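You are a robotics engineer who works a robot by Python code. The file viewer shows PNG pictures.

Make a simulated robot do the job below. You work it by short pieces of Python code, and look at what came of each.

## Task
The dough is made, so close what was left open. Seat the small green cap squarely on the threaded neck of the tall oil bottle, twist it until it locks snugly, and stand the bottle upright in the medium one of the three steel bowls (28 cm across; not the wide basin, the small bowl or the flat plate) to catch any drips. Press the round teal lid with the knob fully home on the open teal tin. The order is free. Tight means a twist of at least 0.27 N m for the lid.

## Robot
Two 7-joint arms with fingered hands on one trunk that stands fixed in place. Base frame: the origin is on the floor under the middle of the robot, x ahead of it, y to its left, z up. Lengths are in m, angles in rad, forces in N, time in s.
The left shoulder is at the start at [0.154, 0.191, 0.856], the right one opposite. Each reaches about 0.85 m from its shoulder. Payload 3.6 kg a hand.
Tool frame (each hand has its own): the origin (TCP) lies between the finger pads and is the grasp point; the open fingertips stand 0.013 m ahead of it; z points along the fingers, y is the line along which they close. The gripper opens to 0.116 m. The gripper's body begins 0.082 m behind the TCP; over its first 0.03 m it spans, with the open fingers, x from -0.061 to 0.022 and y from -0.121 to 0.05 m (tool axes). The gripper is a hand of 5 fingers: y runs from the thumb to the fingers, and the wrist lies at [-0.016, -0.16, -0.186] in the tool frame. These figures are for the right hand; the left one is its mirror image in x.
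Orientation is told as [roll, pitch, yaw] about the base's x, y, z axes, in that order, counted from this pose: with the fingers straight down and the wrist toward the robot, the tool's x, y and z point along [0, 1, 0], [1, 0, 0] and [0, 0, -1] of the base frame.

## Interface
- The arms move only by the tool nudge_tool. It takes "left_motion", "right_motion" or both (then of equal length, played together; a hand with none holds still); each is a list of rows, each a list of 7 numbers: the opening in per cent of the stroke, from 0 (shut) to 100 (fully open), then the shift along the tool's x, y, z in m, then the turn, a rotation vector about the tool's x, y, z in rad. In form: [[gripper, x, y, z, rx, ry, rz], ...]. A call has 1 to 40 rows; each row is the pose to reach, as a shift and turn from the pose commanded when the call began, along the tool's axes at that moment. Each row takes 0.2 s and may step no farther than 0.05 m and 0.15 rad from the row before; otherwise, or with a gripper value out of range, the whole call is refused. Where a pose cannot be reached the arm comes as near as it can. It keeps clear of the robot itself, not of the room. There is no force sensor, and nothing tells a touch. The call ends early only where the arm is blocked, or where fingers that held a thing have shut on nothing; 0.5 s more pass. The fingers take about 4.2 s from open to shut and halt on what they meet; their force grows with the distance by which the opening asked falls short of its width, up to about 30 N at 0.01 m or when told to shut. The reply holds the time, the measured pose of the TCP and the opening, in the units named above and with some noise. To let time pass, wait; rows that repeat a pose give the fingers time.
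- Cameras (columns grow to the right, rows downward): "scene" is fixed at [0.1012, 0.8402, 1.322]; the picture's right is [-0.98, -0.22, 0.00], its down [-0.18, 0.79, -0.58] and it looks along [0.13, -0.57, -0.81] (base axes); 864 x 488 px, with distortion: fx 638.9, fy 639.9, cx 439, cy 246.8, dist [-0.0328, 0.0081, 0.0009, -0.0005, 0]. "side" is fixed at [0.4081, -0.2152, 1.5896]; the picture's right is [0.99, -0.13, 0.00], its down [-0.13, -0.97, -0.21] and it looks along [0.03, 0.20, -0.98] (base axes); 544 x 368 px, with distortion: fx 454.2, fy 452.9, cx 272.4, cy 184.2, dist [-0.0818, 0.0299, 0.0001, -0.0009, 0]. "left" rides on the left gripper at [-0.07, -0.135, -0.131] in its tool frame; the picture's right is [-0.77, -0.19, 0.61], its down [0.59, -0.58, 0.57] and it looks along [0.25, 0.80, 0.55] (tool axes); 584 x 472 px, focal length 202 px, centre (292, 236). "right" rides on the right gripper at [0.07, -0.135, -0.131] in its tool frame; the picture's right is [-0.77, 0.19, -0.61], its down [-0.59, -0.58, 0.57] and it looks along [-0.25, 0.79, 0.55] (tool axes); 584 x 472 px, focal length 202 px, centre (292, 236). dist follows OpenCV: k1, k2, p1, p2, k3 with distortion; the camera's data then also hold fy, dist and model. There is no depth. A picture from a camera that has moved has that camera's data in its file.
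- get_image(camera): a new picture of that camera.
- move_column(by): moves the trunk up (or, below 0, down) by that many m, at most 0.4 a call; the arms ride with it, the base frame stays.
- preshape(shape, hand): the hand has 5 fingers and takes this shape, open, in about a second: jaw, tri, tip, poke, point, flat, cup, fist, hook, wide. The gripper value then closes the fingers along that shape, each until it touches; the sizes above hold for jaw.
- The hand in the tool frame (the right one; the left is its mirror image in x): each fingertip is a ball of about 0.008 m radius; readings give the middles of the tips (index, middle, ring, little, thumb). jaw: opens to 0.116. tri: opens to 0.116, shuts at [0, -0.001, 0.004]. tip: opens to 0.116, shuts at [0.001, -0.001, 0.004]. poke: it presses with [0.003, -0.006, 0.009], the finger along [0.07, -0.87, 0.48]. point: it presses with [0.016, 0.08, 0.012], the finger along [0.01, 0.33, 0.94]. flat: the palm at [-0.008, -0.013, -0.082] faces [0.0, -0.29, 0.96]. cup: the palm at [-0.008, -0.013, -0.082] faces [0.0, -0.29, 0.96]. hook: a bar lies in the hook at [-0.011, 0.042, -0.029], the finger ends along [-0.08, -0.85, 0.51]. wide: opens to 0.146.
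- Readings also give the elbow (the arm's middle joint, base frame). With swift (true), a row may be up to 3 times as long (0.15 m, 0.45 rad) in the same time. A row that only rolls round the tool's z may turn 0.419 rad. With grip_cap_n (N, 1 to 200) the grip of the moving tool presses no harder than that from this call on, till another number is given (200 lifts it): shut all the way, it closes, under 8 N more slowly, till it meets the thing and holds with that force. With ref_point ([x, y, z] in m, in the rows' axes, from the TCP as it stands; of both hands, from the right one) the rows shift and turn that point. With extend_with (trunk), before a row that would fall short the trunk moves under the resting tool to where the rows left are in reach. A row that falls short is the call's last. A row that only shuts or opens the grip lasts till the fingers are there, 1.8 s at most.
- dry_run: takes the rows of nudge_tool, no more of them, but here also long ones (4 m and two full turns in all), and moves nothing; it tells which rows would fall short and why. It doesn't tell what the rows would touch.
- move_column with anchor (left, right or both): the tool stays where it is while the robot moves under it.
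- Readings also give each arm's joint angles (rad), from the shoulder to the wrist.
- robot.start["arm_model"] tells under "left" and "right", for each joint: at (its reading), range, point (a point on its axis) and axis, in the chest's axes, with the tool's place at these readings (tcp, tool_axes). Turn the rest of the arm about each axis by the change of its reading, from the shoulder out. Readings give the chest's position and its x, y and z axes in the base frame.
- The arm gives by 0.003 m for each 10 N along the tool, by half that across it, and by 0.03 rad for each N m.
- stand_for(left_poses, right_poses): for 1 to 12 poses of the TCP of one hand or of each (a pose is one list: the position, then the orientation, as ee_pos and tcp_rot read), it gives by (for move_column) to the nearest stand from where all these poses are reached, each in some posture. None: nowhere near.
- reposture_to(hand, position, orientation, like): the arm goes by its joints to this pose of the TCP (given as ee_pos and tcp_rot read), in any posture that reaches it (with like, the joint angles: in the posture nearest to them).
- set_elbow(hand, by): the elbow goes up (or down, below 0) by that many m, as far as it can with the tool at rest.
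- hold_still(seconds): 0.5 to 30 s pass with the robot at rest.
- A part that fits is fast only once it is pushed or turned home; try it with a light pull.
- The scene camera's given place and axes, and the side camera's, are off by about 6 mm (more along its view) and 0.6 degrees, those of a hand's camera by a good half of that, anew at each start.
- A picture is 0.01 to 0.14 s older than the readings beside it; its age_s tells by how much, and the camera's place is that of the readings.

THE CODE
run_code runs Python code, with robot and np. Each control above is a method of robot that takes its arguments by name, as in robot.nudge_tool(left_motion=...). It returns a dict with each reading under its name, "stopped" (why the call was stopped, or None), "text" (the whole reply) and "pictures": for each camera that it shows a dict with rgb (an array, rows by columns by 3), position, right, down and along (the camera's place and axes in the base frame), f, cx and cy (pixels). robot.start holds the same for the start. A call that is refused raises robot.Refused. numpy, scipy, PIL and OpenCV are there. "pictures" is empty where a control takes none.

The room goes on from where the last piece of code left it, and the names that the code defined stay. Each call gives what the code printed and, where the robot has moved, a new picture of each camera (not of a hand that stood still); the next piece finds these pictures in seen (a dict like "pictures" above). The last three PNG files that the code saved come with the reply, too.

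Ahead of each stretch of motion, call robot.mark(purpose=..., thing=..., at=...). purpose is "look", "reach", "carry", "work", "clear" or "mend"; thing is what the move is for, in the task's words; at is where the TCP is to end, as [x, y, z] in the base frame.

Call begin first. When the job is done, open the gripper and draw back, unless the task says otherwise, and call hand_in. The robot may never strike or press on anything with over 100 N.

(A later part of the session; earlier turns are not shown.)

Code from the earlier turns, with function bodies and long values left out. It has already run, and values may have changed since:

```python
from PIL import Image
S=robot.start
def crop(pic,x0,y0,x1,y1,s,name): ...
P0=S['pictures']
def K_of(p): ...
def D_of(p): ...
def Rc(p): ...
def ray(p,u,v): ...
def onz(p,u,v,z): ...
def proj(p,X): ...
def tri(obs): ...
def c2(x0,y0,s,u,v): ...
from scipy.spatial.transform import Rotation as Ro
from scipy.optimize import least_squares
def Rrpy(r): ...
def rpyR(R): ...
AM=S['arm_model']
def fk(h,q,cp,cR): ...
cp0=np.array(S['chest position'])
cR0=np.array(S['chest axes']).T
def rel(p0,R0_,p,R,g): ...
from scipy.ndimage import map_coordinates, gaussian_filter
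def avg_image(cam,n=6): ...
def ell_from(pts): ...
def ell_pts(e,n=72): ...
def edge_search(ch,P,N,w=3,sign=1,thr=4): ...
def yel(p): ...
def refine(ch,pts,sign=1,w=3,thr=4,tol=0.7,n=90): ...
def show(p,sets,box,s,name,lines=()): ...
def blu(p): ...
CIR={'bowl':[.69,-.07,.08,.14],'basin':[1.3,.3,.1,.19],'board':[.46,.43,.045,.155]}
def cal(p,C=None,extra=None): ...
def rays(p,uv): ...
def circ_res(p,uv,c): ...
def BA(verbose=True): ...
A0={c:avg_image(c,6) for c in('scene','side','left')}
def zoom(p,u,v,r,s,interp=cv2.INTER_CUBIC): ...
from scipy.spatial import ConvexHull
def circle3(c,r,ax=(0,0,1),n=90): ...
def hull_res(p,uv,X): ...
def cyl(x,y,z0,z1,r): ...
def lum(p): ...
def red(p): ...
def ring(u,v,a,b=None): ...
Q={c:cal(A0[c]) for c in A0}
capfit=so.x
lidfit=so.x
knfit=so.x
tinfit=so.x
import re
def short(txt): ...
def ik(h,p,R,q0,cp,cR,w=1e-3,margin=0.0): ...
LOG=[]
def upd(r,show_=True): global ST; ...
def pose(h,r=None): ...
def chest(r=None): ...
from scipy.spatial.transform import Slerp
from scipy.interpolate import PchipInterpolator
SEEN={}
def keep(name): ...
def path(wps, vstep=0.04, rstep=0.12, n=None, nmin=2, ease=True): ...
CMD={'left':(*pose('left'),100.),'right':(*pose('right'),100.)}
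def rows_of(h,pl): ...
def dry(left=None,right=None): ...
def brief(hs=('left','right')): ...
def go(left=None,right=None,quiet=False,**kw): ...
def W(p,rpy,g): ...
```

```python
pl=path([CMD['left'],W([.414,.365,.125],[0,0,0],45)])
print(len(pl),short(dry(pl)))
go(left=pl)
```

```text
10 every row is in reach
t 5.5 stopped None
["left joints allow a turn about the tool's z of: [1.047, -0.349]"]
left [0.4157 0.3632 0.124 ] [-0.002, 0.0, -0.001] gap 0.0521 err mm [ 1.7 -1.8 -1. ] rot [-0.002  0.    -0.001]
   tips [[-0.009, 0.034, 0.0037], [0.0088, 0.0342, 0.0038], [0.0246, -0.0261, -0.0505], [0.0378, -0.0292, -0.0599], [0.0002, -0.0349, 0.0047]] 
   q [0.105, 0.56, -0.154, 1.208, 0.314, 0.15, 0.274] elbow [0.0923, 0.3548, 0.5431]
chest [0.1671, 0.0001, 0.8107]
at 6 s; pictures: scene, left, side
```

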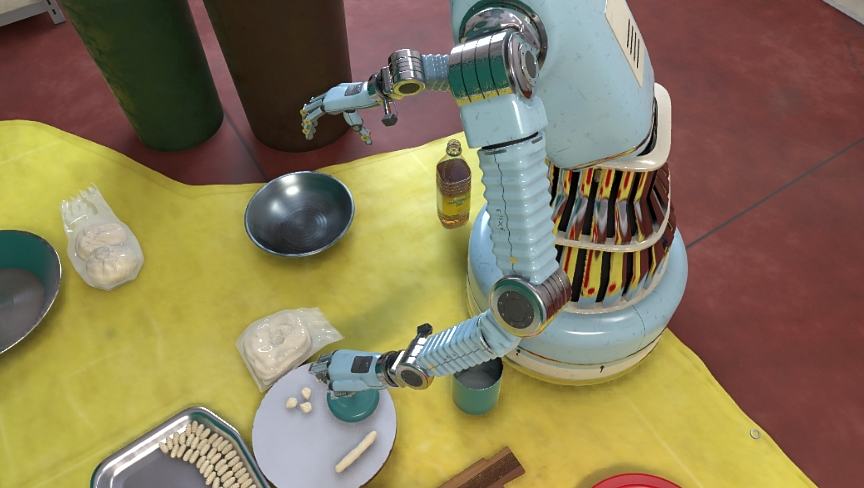

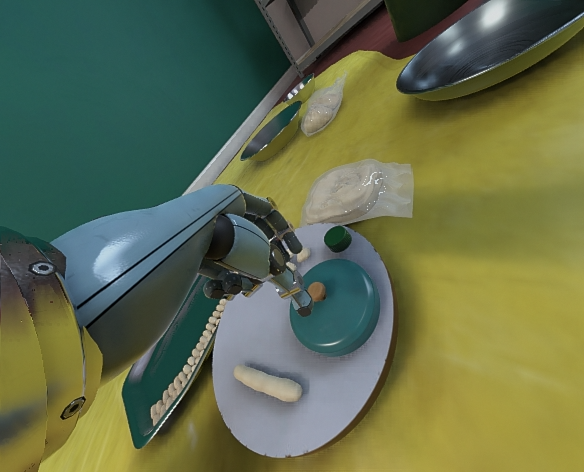

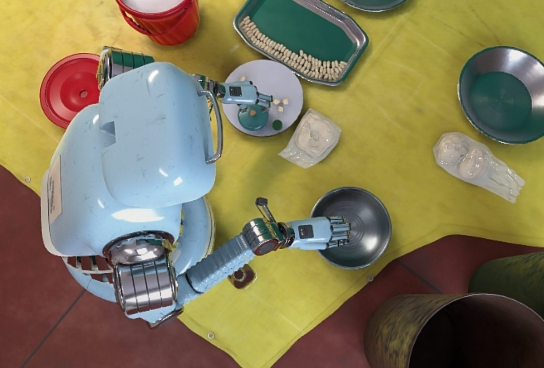

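```python
s2=keep('s2'); s1=SEEN['s1']
q=cal(s2['left'])
show(s2['left'],[proj(q,cyl(*lidfit)),proj(q,cyl(*capfit))[::3],proj(q,cyl(*knfit))[::5],proj(q,circle3(CIR['board'][:3],CIR['board'][3]))],(270,210,400,370),7,'a.png')
show(s2['left'],[],(270,210,400,370),7,'b.png')
q1=cal(s1['left'])
show(s1['left'],[proj(q1,circle3(tinfit[:3],tinfit[3]))],(410,380,560,472),7,'c.png')
print(s2['left']['position'], pose('left')[0]+pose('left')[1]@np.array([-.07,-.135,-.131]))
print([robot.get_image(camera='left')['pictures']['left']['position'] for i in range(4)])
```

```text
[0.2804 0.2949 0.2536] [0.2806 0.2936 0.2551]
[array([0.2804, 0.2949, 0.2536]), array([0.2804, 0.2949, 0.2536]), array([0.2804, 0.2949, 0.2536]), array([0.2804, 0.2949, 0.2536])]
at 6 s; pictures: a.png, b.png, c.png
```

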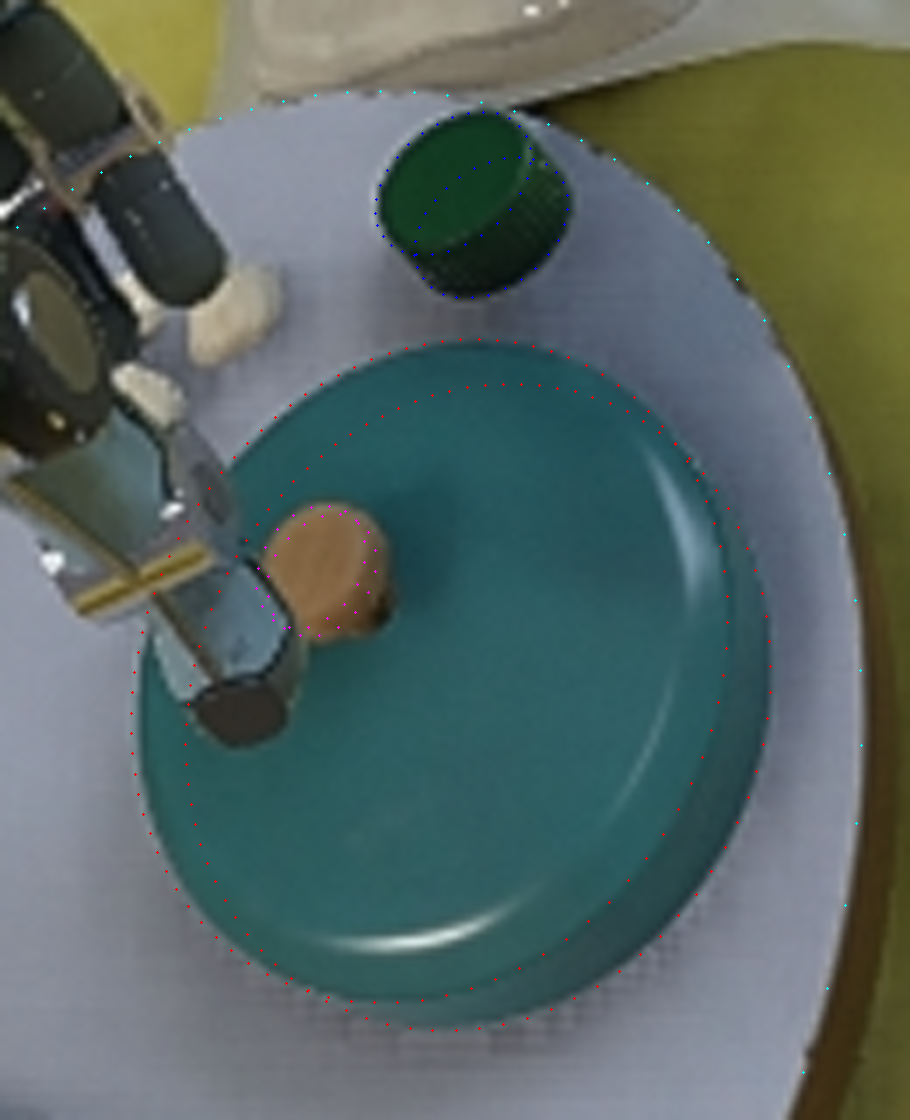

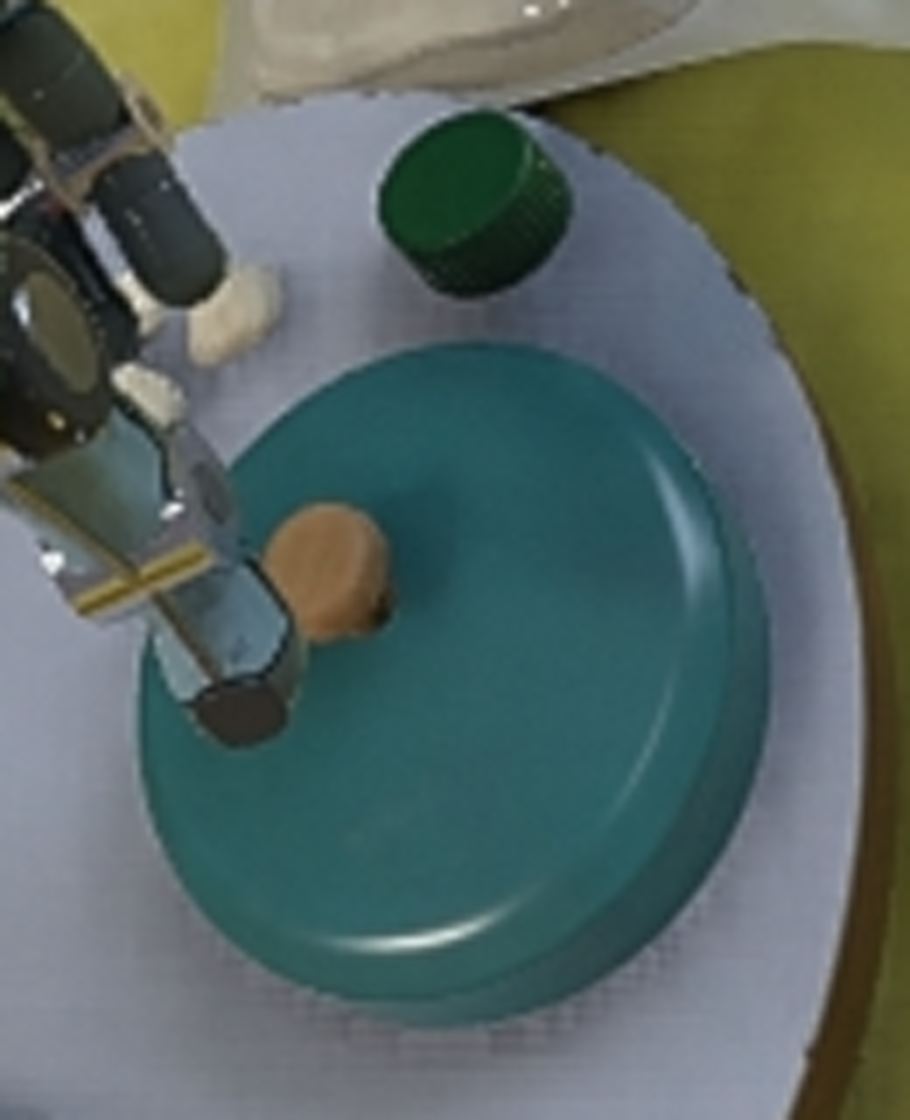

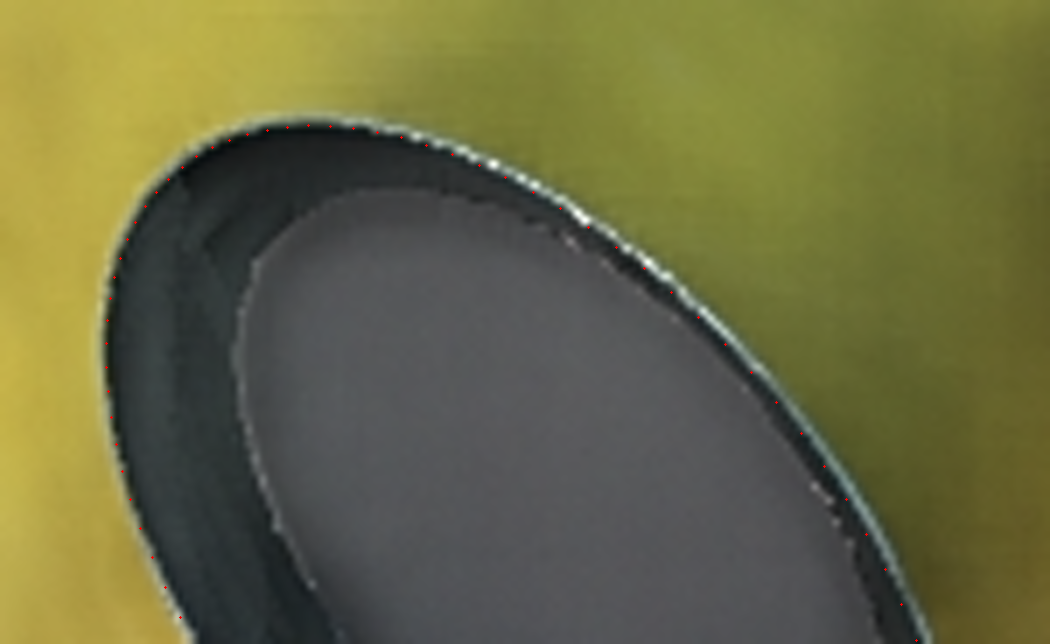

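```python
q=cal(s2['left'])
kx,ky=0.4143,0.3648
ims=[]
ims.append(show(s2['left'],[],(300,275,335,310),16,None))
ims.append(show(s2['left'],[proj(q,circle3([kx,ky,.0845],.009)),proj(q,circle3([kx,ky,.079],.0102)),proj(q,circle3([kx,ky,.069],.005))],(300,275,335,310),16,None))
Image.fromarray(np.hstack(ims)).save('a.png')
for s in (dict(P0,ST=S),s1,s2):
  for h in('left','right'):
    if h in s:
        p,R=pose(h,s['ST']); c=s[h]; pf,Rf,_=fk(h,s['ST'][h+'_joint angles'],*chest(s['ST']))
        print(h,R.T@(c['position']-p),Ro.from_matrix(R.T@Rc(c)).as_rotvec(),'| fk',Rf.T@(c['position']-pf),Ro.from_matrix(Rf.T@Rc(c)).as_rotvec())
```

```text
left [-0.0701 -0.1334 -0.1313] [-0.6954 -1.0996 -2.3463] | fk [-0.0695 -0.1336 -0.1331] [-0.6945 -1.0994 -2.3445]
right [ 0.0681 -0.133  -0.1327] [-0.6909  1.0995  2.3482] | fk [ 0.0694 -0.1323 -0.1349] [-0.6925  1.0976  2.3476]
left [-0.0705 -0.1336 -0.1302] [-0.6941 -1.0985 -2.3458] | fk [-0.0707 -0.1339 -0.1315] [-0.6937 -1.0955 -2.3448]
right [ 0.0701 -0.1333 -0.1323] [-0.6893  1.1009  2.3472] | fk [ 0.0691 -0.1331 -0.1335] [-0.6917  1.0999  2.3468]
left [-0.0687 -0.1352 -0.1295] [-0.6952 -1.1009 -2.3439] | fk [-0.0693 -0.1339 -0.131 ] [-0.6958 -1.1006 -2.3447]
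right [ 0.0694 -0.134  -0.1315] [-0.6896  1.1005  2.3474] | fk [ 0.069  -0.1331 -0.1335] [-0.6919  1.0998  2.3469]
at 6 s; pictures: a.png
```

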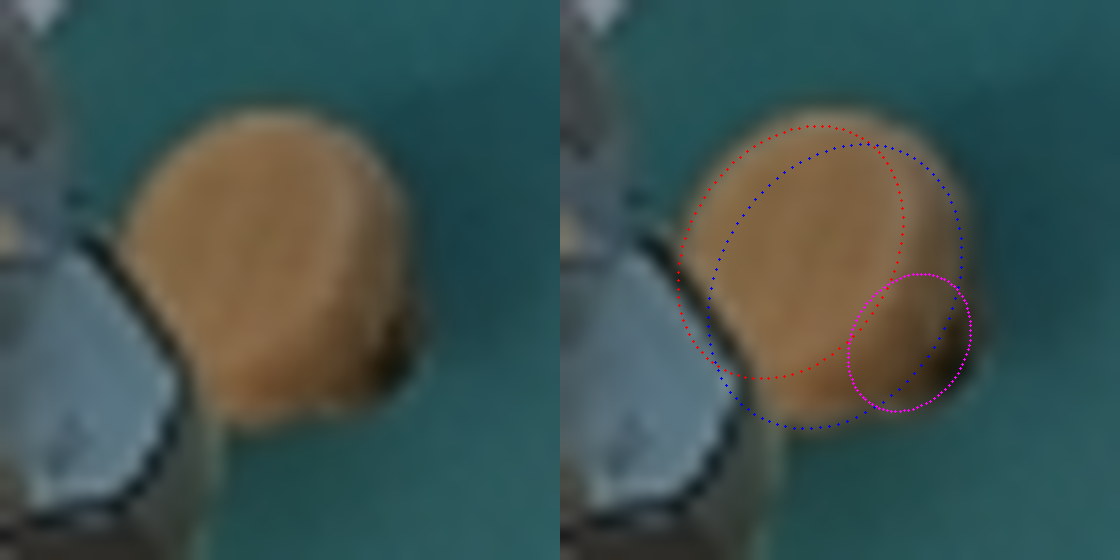

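```python
MOUNT={'left':(np.array([-.0698,-.134,-.1305]),Ro.from_rotvec([-.695,-1.0997,-2.3455]).as_matrix()),'right':(np.array([.0696,-.1337,-.1315]),Ro.from_rotvec([-.6905,1.1,2.3472]).as_matrix())}
def tcp_cam(p):
    t,Rm=MOUNT[p['cam']]; R=Rc(p)@Rm.T; return np.array(p['position'])-R@t,R
def pic(c): return dict(robot.get_image(camera=c)['pictures'][c],cam=c)
pl=path([CMD['left'],W([.4138,.3651,.0848],[0,0,0],33)],n=4)
pl+=[(pl[-1][0],pl[-1][1],0.)]
go(left=pl)
p,R=tcp_cam(pic('left'));print(p,rpyR(R))
```

```text
t 8.4 stopped None
["left joints allow a turn about the tool's z of: [0.524, -0.349]"]
left [0.4142 0.3627 0.0847] [-0.002, 0.0, -0.001] gap 0.0097 err mm [ 0.4 -2.4 -0.1] rot [-0.002  0.    -0.001]
   tips [[-0.0106, 0.012, 0.0041], [0.0093, 0.0132, 0.0039], [0.0247, -0.0285, -0.0578], [0.038, -0.0291, -0.0651], [0.0011, -0.0139, 0.0039]] 
   q [0.241, 0.527, -0.23, 0.92, 0.304, 0.307, 0.3] elbow [0.1283, 0.3376, 0.5235]
chest [0.1671, 0.0001, 0.8107]
[0.416  0.3637 0.0842] [-0.0025 -0.0012 -0.0005]
at 8 s; pictures: scene, left, side
```

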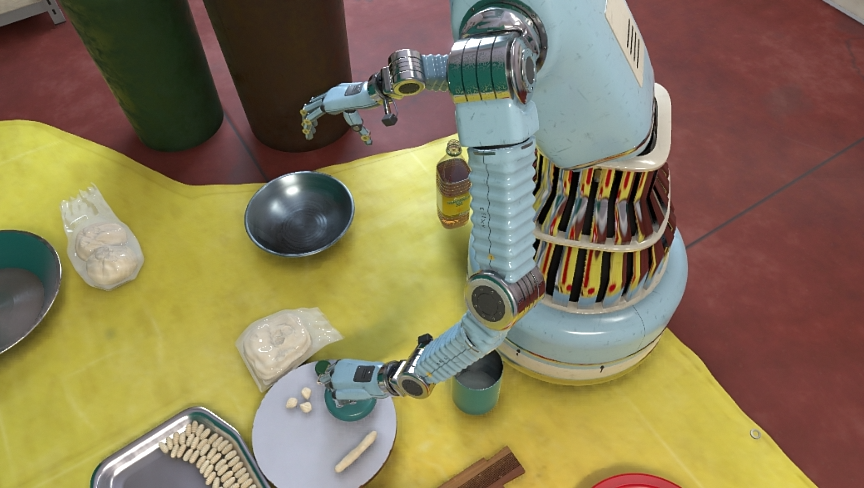

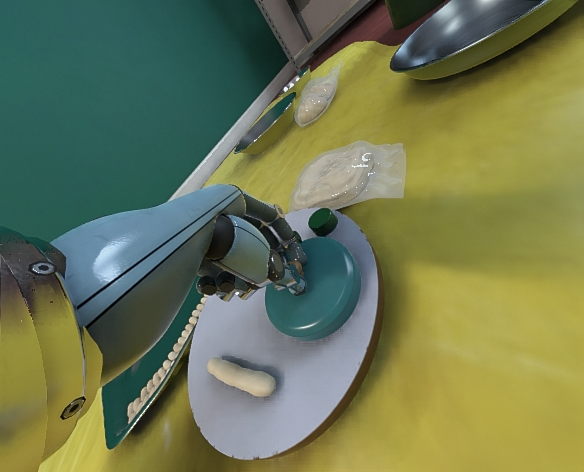

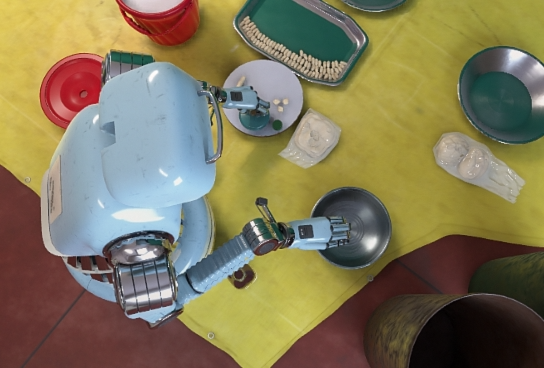

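```python
s3=keep('s3')
def tool_cam(p):
    # the camera expressed in the tool frame (calibrated)
    t,Rm=MOUNT[p['cam']]; q=dict(p); q['position']=t; q['right'],q['down'],q['along']=Rm.T; return cal(q)
def best_pose(h,s):
    a=pose(h,s['ST']); f=fk(h,s['ST'][h+'_joint angles'],*chest(s['ST'])); L=[a,f[:2]]
    if h in s: L.append(tcp_cam(s[h]))
    return np.mean([x[0] for x in L],0),Ro.from_matrix(np.array([x[1] for x in L])).mean().as_matrix(),np.array([x[0] for x in L])
for s in(s1,s2,s3): 
    b=best_pose('left',s);print(b[0],rpyR(b[1]),'\n',b[2])
q=cal(s3['left'])
a=show(s3['left'],[proj(q,cyl(*lidfit)),proj(q,cyl(*capfit))[::3]],(250,195,380,355),6,None)
b=show(s3['left'],[],(250,195,380,355),6,None)
Image.fromarray(np.hstack([a,b])).save('a.png')
```

```text
[0.3015 0.3098 0.4182] [0.0015 0.0017 0.0014] 
 [[0.3013 0.31   0.4188]
 [0.3018 0.3102 0.4176]
 [0.3015 0.3092 0.4183]]
[0.4149 0.3637 0.1232] [-0.0018 -0.0004 -0.0017] 
 [[0.4157 0.3632 0.124 ]
 [0.4144 0.3637 0.1225]
 [0.4147 0.3642 0.1231]]
[0.4149 0.3636 0.0836] [-0.002  -0.0004 -0.0008] 
 [[0.4142 0.3627 0.0847]
 [0.4146 0.3643 0.082 ]
 [0.416  0.3637 0.0842]]
at 8 s; pictures: a.png
```

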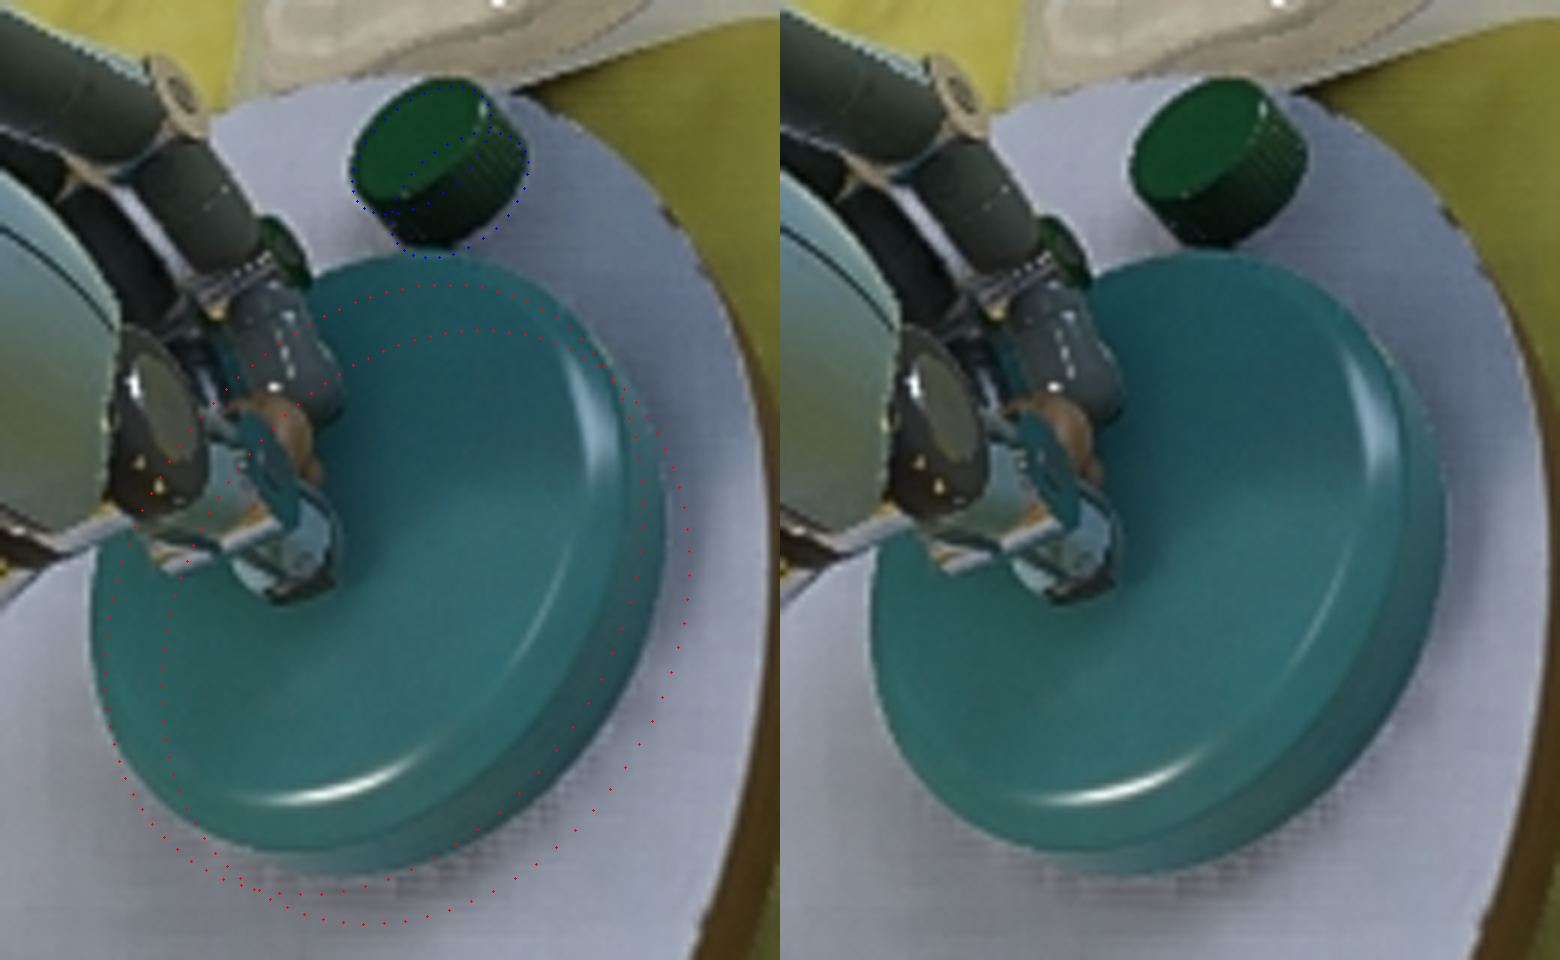

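```python
def hull_pts(p,X,n=120):
    q=proj(p,X); H=ConvexHull(q); V=q[H.vertices]; V=np.vstack([V,V[:1]])
    s=np.r_[0,np.cumsum(np.linalg.norm(np.diff(V,axis=0),axis=1))]; t=np.linspace(0,s[-1],n,endpoint=False)
    P=np.c_[np.interp(t,s,V[:,0]),np.interp(t,s,V[:,1])]; T=np.roll(P,-1,0)-np.roll(P,1,0); T/=np.linalg.norm(T,axis=1)[:,None]
    N=np.c_[T[:,1],-T[:,0]]
    if ((P-P.mean(0))*N).sum()<0: N=-N
    return P,N
def sample(p,q): return np.stack([map_coordinates(p['rgb'][...,i].astype(float),[q[:,1],q[:,0]],order=1,mode='nearest') for i in range(3)],1)
def is_teal(c): return (c[:,1]>c[:,0]*1.2)&(c[:,2]>c[:,0]*1.15)&(c[:,1]>35)
def is_green(c): return (c[:,1]>c[:,0]*1.25)&(c[:,1]>c[:,2]*1.15)
def find_edges(p,X,inside,w=3,n=120,thr=5,off=2.0):
    P,N=hull_pts(p,X,n); s=np.arange(-w,w+.01,.1); out=[]
    for a,nn in zip(P,N):
        q=a+s[:,None]*nn
        if q.min()<2 or q[:,0].max()>p['rgb'].shape[1]-3 or q[:,1].max()>p['rgb'].shape[0]-3: continue
        v=gaussian_filter(sample(p,q),(4,0)); g=np.linalg.norm(np.gradient(v,.1,axis=0),axis=1)
        ok=inside(sample(p,q-off*nn))&~inside(sample(p,q+off*nn))
        pk=np.r_[False,(g[1:-1]>=g[2:])&(g[1:-1]>=g[:-2]),False]
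        g=g*ok*pk; i=np.argmax(g)
        if g[i]>thr: out.append(q[i])
    return np.array(out).reshape(-1,2)
def body(x,prof,up=1):
    ax=np.array([x[3],x[4],up*1.]);ax/=np.linalg.norm(ax)
    return np.vstack([circle3(np.array(x[:3])+ax*h,r,ax) for h,r in prof])
# lid shape from the resting views
views=[cal(A0['scene']),cal(A0['side']),cal(A0['left']),cal(s1['left']),cal(s2['left'])]
Ed=[find_edges(v,cyl(*lidfit),is_teal) for v in views]
def f(x): return np.concatenate([hull_res(v,e,body([x[0],x[1],x[2],0,0],[(0,x[3]),(x[4],x[3]),(x[4]+.004,x[3]-.004)])) for v,e in zip(views,Ed)])
so=least_squares(f,[.4144,.3649,.0427,.0546,.015],x_scale=.01,loss='soft_l1',f_scale=.3);print(so.x,so.fun.std(),[len(e) for e in Ed])
LIDP=[(0,so.x[3]),(so.x[4],so.x[3]),(so.x[4]+.004,so.x[3]-.004)]; lid0=so.x[:3]
def fit_body(views,x0,prof,inside,up=1,ws=(9,4,2),prior=None,n=120,off=2.0,thr=5):
    x=np.array(x0,float)
    for w in ws:
        Ed=[find_edges(v,body(x,prof,up),inside,w,n,thr,off) for v in views]
        def f(x):
            r=[hull_res(v,e,body(x,prof,up)) for v,e in zip(views,Ed) if len(e)]
            if prior: r.append(prior(x))
            return np.concatenate(r)
        so=least_squares(f,x,x_scale=[.01]*3+[.2]*2,loss='cauchy' if w<5 else 'soft_l1',f_scale=.4); x=so.x
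    sg=np.sqrt(np.diag(np.linalg.pinv(so.jac.T@so.jac)))*.3
    return x,sg,Ed,np.median(np.abs(so.fun))
x,sg,Ed,m=fit_body([cal(s2['left'])],[*lid0,0,0],LIDP,is_teal,ws=(3,2));print('rest',x,sg,m)
x,sg,Ed,m=fit_body([cal(s3['left'])],[lid0[0]+.004,lid0[1],lid0[2]+.004,0,0],LIDP,is_teal);print('held',x,sg,m)
tq=tool_cam(s3['left'])
xl,sg,Ed,m=fit_body([tq],[0,.003,.038,0,0],LIDP,is_teal,up=-1);print('tool',xl,sg,m)
show(tq,[Ed[0],proj(tq,body(xl,LIDP,-1))],(250,195,380,355),6,'a.png');
```

```text
[0.4148 0.3647 0.0424 0.0546 0.0156] 0.3103587476892403 [120, 103, 120, 120, 112]
rest [ 0.4151  0.3646  0.042  -0.0017 -0.0025] [0.0002 0.0001 0.0003 0.0043 0.0047] 0.11081361623752173
held [ 0.4211  0.3643  0.0469 -0.0506 -0.0168] [0.0002 0.0001 0.0002 0.0048 0.0039] 0.1616655668873932
tool [ 0.0007  0.0051  0.0373 -0.0192 -0.0511] [0.0001 0.0002 0.0002 0.0039 0.0049] 0.17981596929084986
at 8 s; pictures: a.png
```

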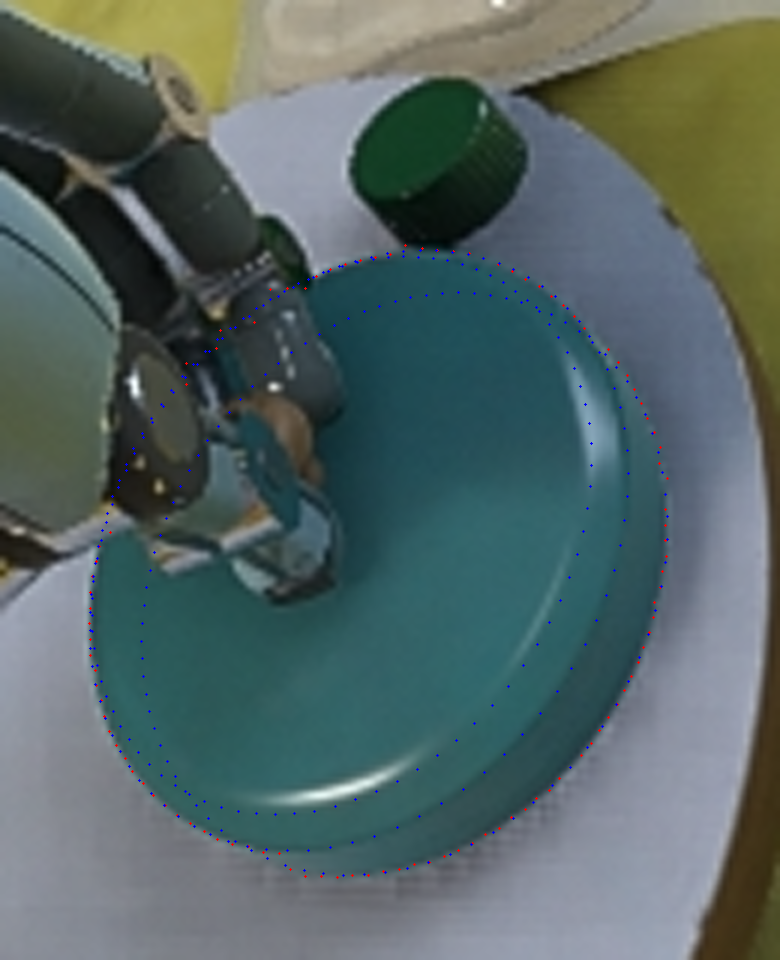

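```python
def hold_pose(xo,target,yaw,axis=(0,0,1)):
    # TCP pose which puts the held thing (xo in tool frame) with its bottom centre at target, axis as given
    a=np.array([xo[3],xo[4],-1.]);a/=np.linalg.norm(a); R=Rrpy([0,0,yaw]); aw=R@a; ax=np.array(axis,float);ax/=np.linalg.norm(ax)
    v=np.cross(aw,ax); n=np.linalg.norm(v); R=Ro.from_rotvec(v/max(n,1e-12)*np.arcsin(n)).as_matrix()@R
    return np.array(target)-R@np.array(xo[:3]),R
p,R=hold_pose(xl,[tinfit[0],tinfit[1],tinfit[2]+.028],-.3); print(p,rpyR(R))
robot.mark(purpose='carry',thing='round teal lid with the knob',at=[float(p[0]),float(p[1]),0.165])
pl=path([CMD['left'],W([.405,.362,.135],[0,0,0],0),W([.30,.327,.207],[0,.03,-.15],0),(p,R,0.)],vstep=.035)
print(len(pl),short(dry(pl)))
go(left=pl)
```

```text
[0.1627 0.2826 0.2033] [-0.0192  0.051  -0.3005]
12 every row is in reach
t 11.3 stopped None
["left joints allow a turn about the tool's z of: [4.189, -0.349]"]
left [0.1646 0.2817 0.2026] [-0.018, 0.049, -0.303] gap 0.0079 err mm [ 1.9 -0.9 -0.7] rot [ 0.0005 -0.0023 -0.0026]
   tips [[-0.0106, 0.0108, 0.0042], [0.0086, 0.0109, 0.0045], [0.0252, -0.0251, -0.065], [0.0383, -0.0263, -0.0713], [0.0005, -0.0146, 0.0039]] 
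   q [-0.497, 0.59, -0.253, 1.58, 0.162, 0.41, 0.127] elbow [-0.0544, 0.3539, 0.6715]
chest [0.1669, -0.0, 0.8107]
at 11 s; pictures: scene, left, side
```

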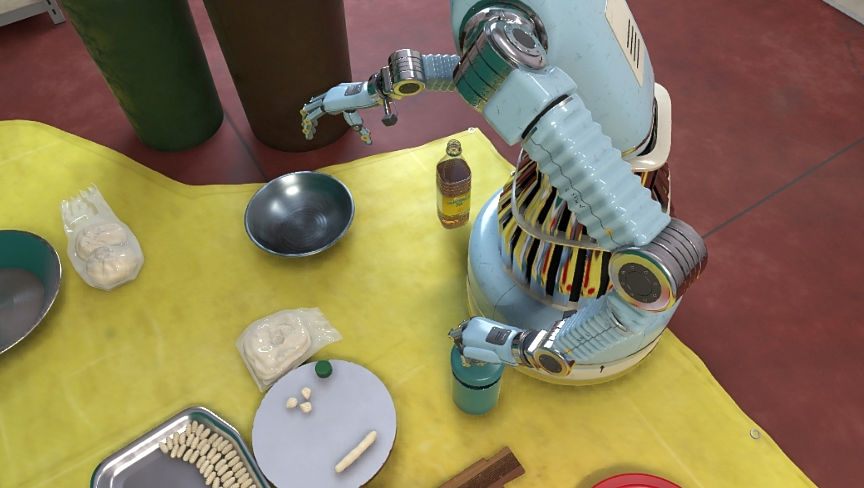

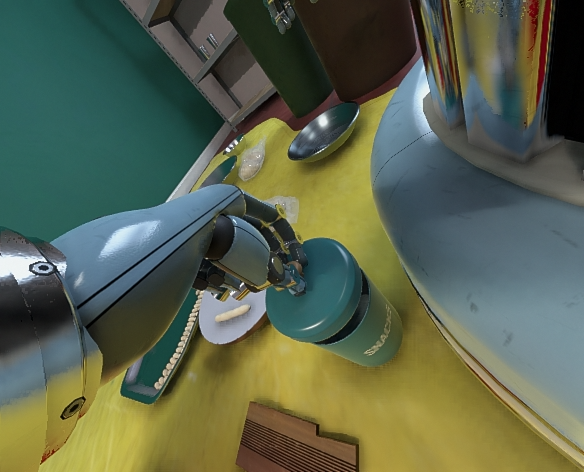

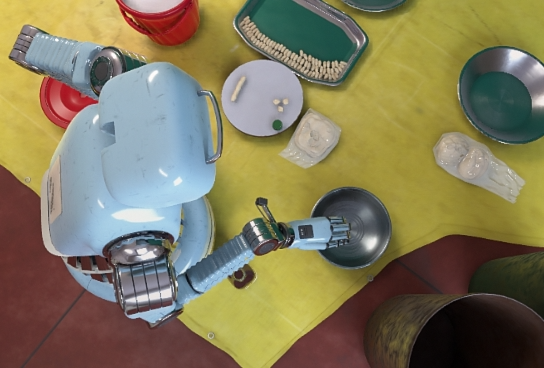

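```python
s4=keep('s4')
def world_cam(s,h):
    p,R,_=best_pose(h,s); t,Rm=MOUNT[h]; q=dict(s[h]); q['position']=p+R@t; q['right'],q['down'],q['along']=(R@Rm).T; return cal(q)
def to_world(xo,p,R):
    a=R@np.array([xo[3],xo[4],-1.]); return np.r_[p+R@xo[:3],a[:2]/a[2]]
def to_tool(xw,p,R):
    a=R.T@np.array([xw[3],xw[4],1.]); return np.r_[R.T@(xw[:3]-p),-a[:2]/a[2]]
bp,bR,allp=best_pose('left',s4); print(bp,allp)
q=world_cam(s4,'left'); qs=cal(s4['scene'])
xw=to_world(xl,bp,bR);print(xw)
T=cyl(tinfit[0],tinfit[1],tinfit[4],tinfit[2],tinfit[3])
show(q,[proj(q,body(xw,LIDP)),proj(q,T)],(255,225,415,380),6,'a.png')
show(q,[],(255,225,415,380),6,'b.png')
Image.fromarray(np.hstack([show(qs,[proj(qs,body(xw,LIDP))[::2],proj(qs,T)[::2]],(440,330,515,425),8,None),show(qs,[],(440,330,515,425),8,None)])).save('c.png')
```

```text
[0.1649 0.2816 0.2014] [[0.1646 0.2817 0.2026]
 [0.1653 0.2818 0.2001]
 [0.1648 0.2813 0.2016]]
[ 0.168   0.2806  0.1639 -0.0027  0.0001]
at 11 s; pictures: a.png, b.png, c.png
```

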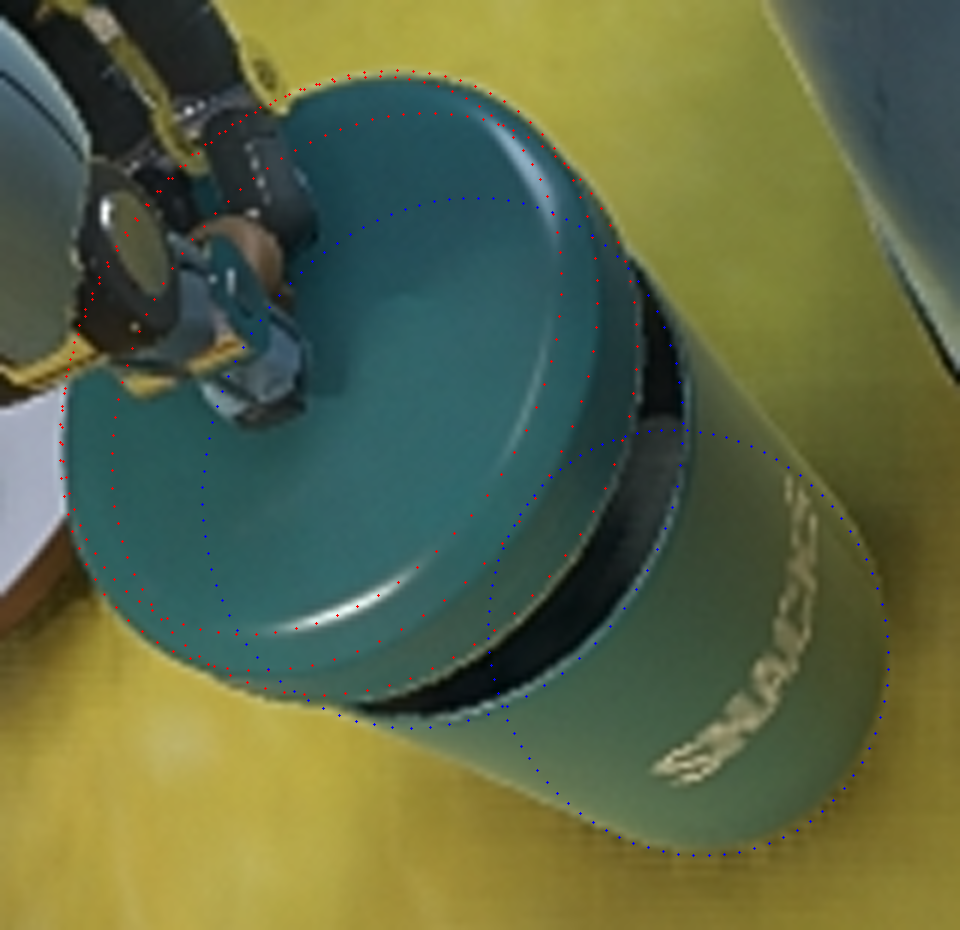

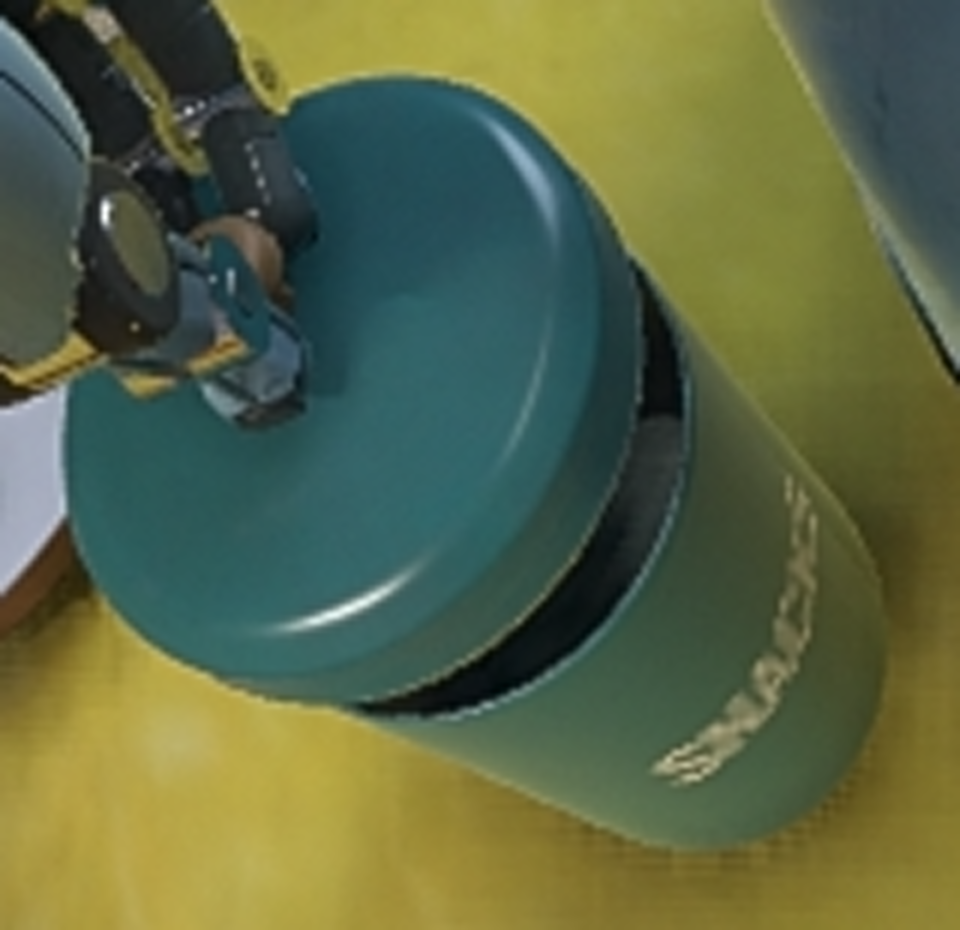

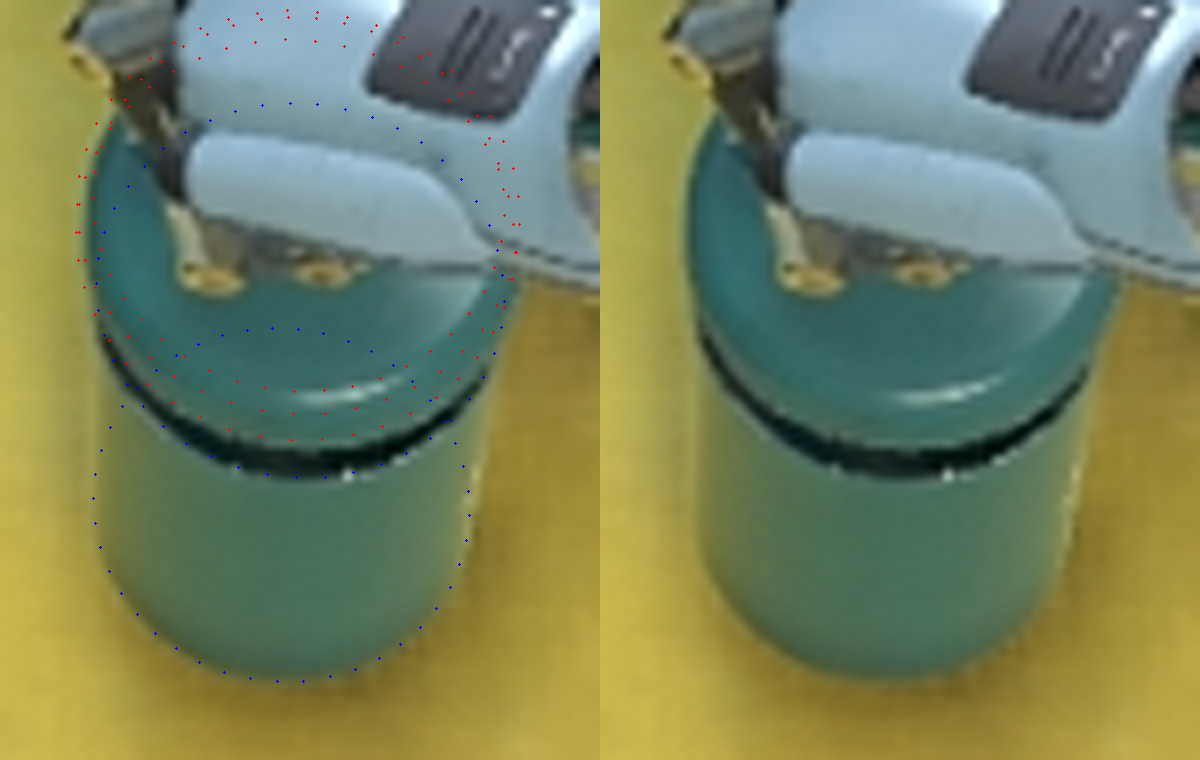

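```python
def arc_edges(p,X3,ch,sign,w=2.5,thr=4,mask=None):
    P=proj(p,X3); T=np.roll(P,-1,0)-np.roll(P,1,0); T/=np.linalg.norm(T,axis=1)[:,None]; N=np.c_[T[:,1],-T[:,0]]
    if ((P-P.mean(0))*N).sum()<0: N=-N
    m=np.ones(len(P),bool) if mask is None else mask(P,N)
    return edge_search(ch,P[m],N[m],w,sign,thr)
# tin's inner rim edge (dark inside -> bright outside)
rimL=arc_edges(q,circle3(tinfit[:3],tinfit[3]-.001,n=160),lum(q),1,mask=lambda P,N:(N@[.75,.66]>0.15))
rimS=arc_edges(Q['scene'],circle3(tinfit[:3],tinfit[3]-.001,n=60),lum(A0['scene']),1,w=2)
rim1=arc_edges(q1,circle3(tinfit[:3],tinfit[3]-.001,n=60),lum(q1),1,w=3)
P_,N_=hull_pts(q,T,120); m=(N_@[.75,.66]>-.35)&(np.linalg.norm(P_-[313,288],axis=1)>58); silL=edge_search(yel(q),P_[m],N_[m],3,1,3)
P_,N_=hull_pts(Q['scene'],T,80); m=(P_[:,1]>375); silS=edge_search(yel(A0['scene']),P_[m],N_[m],3,1,3)
# lid
P_,N_=hull_pts(q,body(xw,LIDP),140); nn=N_@[.75,.66]
m=(nn<-.1)&~((P_[:,0]<305)&(P_[:,1]<295)); lidL1=edge_search(lum(q),P_[m],N_[m],3,1,5)
m=(nn>.35); lidL2=edge_search(lum(q),P_[m],N_[m],3,-1,5)
P_,N_=hull_pts(qs,body(xw,LIDP),100)
m=(P_[:,0]<456)&(P_[:,1]>347)&(P_[:,1]<367); lidS1=edge_search(lum(qs),P_[m],N_[m],3,1,5)
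m=(P_[:,1]>374); lidS2=edge_search(lum(qs),P_[m],N_[m],2.5,-1,5)
def shifted(p,d): r=dict(p); r['position']=np.array(p['position'])+d; return r
def f(x):
    ql=shifted(q,x[:3]); L=body(x[3:8],LIDP); tx,ty,tz,tr,tb,ri=x[8:14]; Tt=cyl(tx,ty,tb,tz,tr); c=np.array([tx,ty,tz,ri])
    return np.concatenate([x[:3]/.002,hull_res(ql,np.vstack([lidL1,lidL2]),L),hull_res(qs,np.vstack([lidS1,lidS2]),L),circ_res(ql,rimL,c),circ_res(qs,rimS,c),.3*circ_res(q1,rim1,c),hull_res(ql,silL,Tt),hull_res(qs,silS,Tt)])
so=least_squares(f,np.r_[0,0,0,xw,tinfit,tinfit[3]-.001],x_scale=.01,loss='soft_l1',f_scale=.3); x=so.x
print('cam shift',x[:3],'lid',x[3:8],'tin',x[8:],np.median(abs(so.fun)))
ql=shifted(q,x[:3])
show(ql,[np.vstack([lidL1,lidL2,rimL,silL]),proj(ql,body(x[3:8],LIDP[:1])),proj(ql,cyl(x[8],x[9],x[12],x[10],x[11]))],(255,225,415,380),6,'a.png')
show(qs,[np.vstack([lidS1,lidS2,rimS,silS])],(440,330,515,425),8,'b.png');
lidw=x[3:8].copy();tinw=x[8:].copy()
```

```text
cam shift [-0.0001  0.0009 -0.0033] lid [ 0.1658  0.2818  0.161   0.0057 -0.0026] tin [0.1659 0.2815 0.1372 0.0518 0.0031 0.0517] 0.15091885559392482
at 11 s; pictures: a.png, b.png
```

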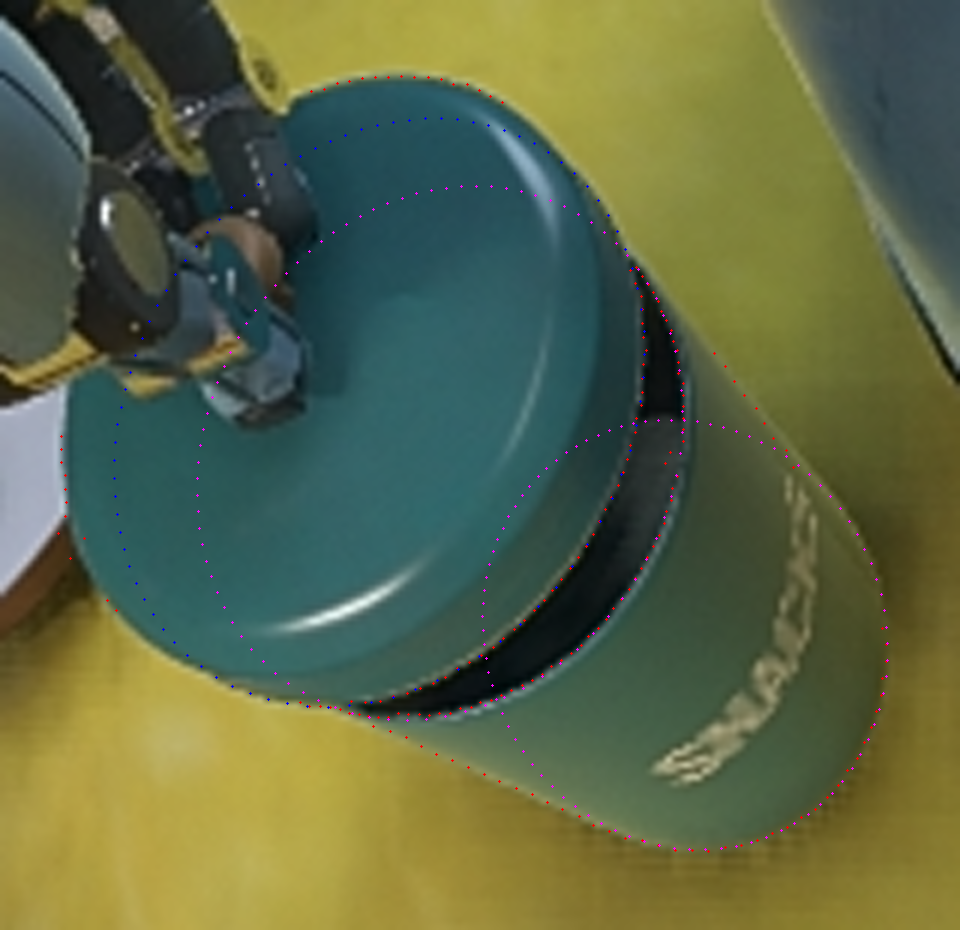

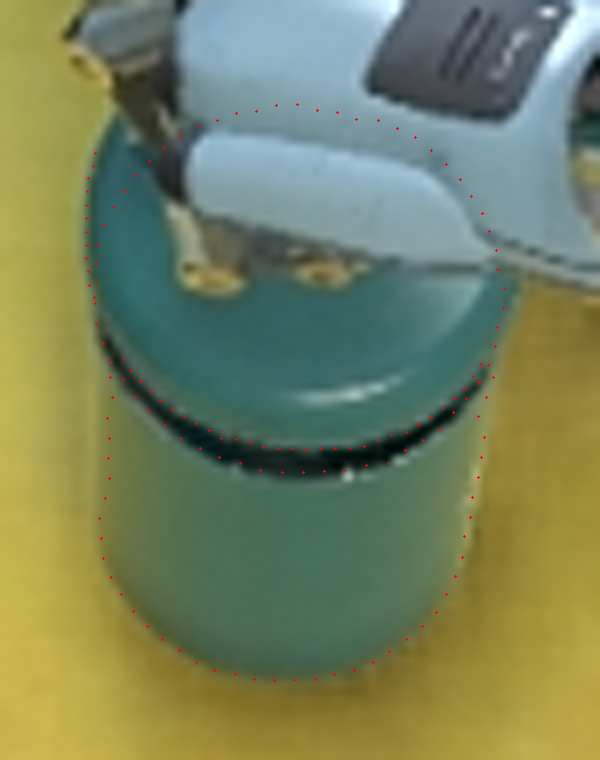

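```python
def shift_cmd(h,d,g=None):
    p,R,g0=CMD[h]; return (p+np.array(d,float),R,g0 if g is None else float(g))
def dev(h):
    p,R=pose(h); pf,Rf,_=fk(h,ST[h+'_joint angles'],*chest()); pc,Rcm=tcp_cam(pic(h)); c=CMD[h]
    print(h,'dev mm ee',np.round((p-c[0])*1e3,1),'fk',np.round((pf-c[0])*1e3,1),'cam',np.round((pc-c[0])*1e3,1),'\n   rot mrad ee',*[np.round(Ro.from_matrix(X@c[1].T).as_rotvec()*1e3,1) for X in(R,Rf,Rcm)])
dev('left'); hoverL=CMD['left']
robot.mark(purpose='work',thing='round teal lid on the teal tin',at=[0.164,0.282,0.163])
pl=[shift_cmd('left',[0.0001,-0.0003,-d]) for d in(.007,.016,.022,.027,.032,.036,.040)]
go(left=pl);dev('left')
```

```text
left dev mm ee [ 1.9 -0.9 -0.7] fk [ 2.6 -0.9 -3.2] cam [ 2.1 -1.3 -1.7] 
   rot mrad ee [ 0.5 -2.3 -2.6] [-0.9 -4.1 -0.8] [ 0.1 -1.6 -3. ]
t 13.0 stopped None
["left joints allow a turn about the tool's z of: [4.189, -0.349]"]
left [0.1631 0.2813 0.1634] [-0.018, 0.047, -0.303] gap 0.008 err mm [ 0.3 -1.   0.1] rot [-0.0001 -0.0042 -0.0026]
   tips [[-0.0106, 0.0108, 0.0042], [0.0086, 0.0109, 0.0045], [0.0252, -0.0251, -0.065], [0.0383, -0.0263, -0.0713], [-0.0008, -0.0147, 0.004]] 
   q [-0.384, 0.55, -0.293, 1.393, 0.15, 0.48, 0.131] elbow [-0.0385, 0.3446, 0.6374]
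chest [0.1668, -0.0001, 0.8108]
left dev mm ee [ 0.3 -1.   0.1] fk [ 0.1 -0.6 -2.1] cam [ 0.6 -0.9 -0.8] 
   rot mrad ee [-0.1 -4.2 -2.6] [-0.7 -2.  -1.1] [-0.2 -3.3 -1.4]
at 13 s; pictures: scene, left, side
```

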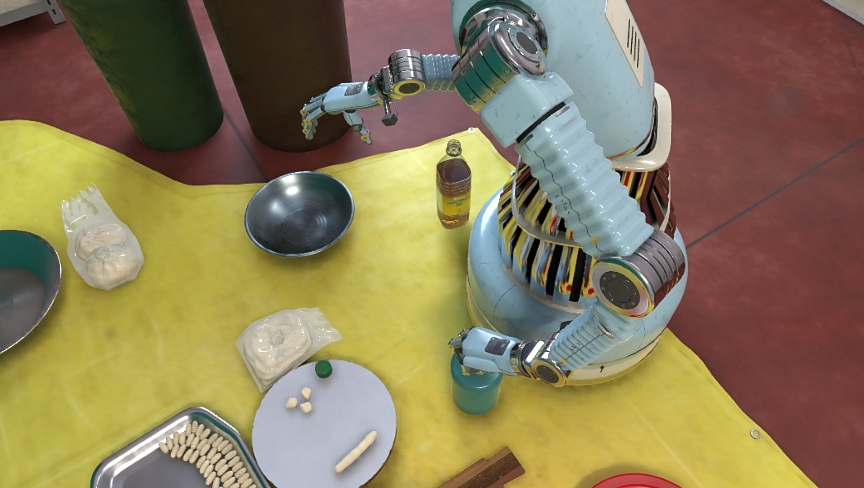

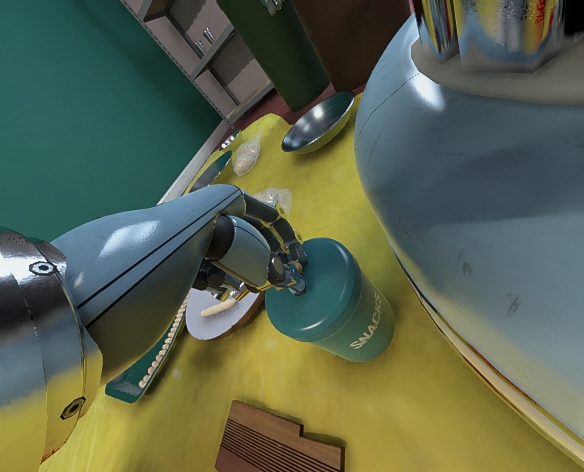

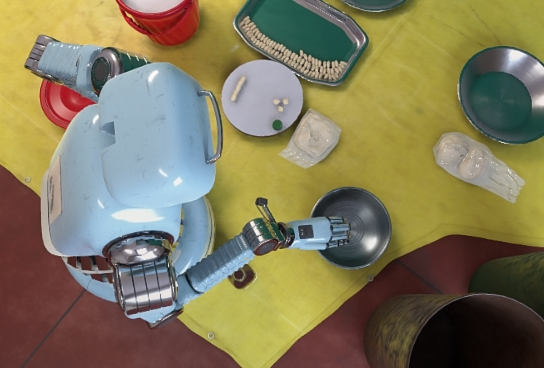

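```python
s5=keep('s5')
pl=[shift_cmd('left',[0.0005,0,-d]) for d in(.003,.006,.008)]
go(left=pl);dev('left')
```

```text
t 14.0 stopped None
["left joints allow a turn about the tool's z of: [4.189, -0.349]"]
left [0.1645 0.2812 0.1618] [-0.018, 0.048, -0.299] gap 0.0078 err mm [ 1.2 -1.1  6.5] rot [ 0.0002 -0.0032  0.0014]
   tips [[-0.0106, 0.0108, 0.0042], [0.0086, 0.0109, 0.0045], [0.0252, -0.0251, -0.065], [0.0383, -0.0263, -0.0713], [-0.0008, -0.0147, 0.004]] 
   q [-0.377, 0.548, -0.295, 1.386, 0.15, 0.482, 0.133] elbow [-0.0402, 0.3433, 0.6342]
chest [0.1668, -0.0012, 0.8105]
left dev mm ee [ 1.2 -1.1  6.5] fk [ 1.5 -1.8  4.3] cam [ 1.4 -1.9  5.8] 
   rot mrad ee [ 0.2 -3.2  1.4] [-2.  -4.   0.4] [-2.1 -2.8  0. ]
at 14 s; pictures: scene, side
```

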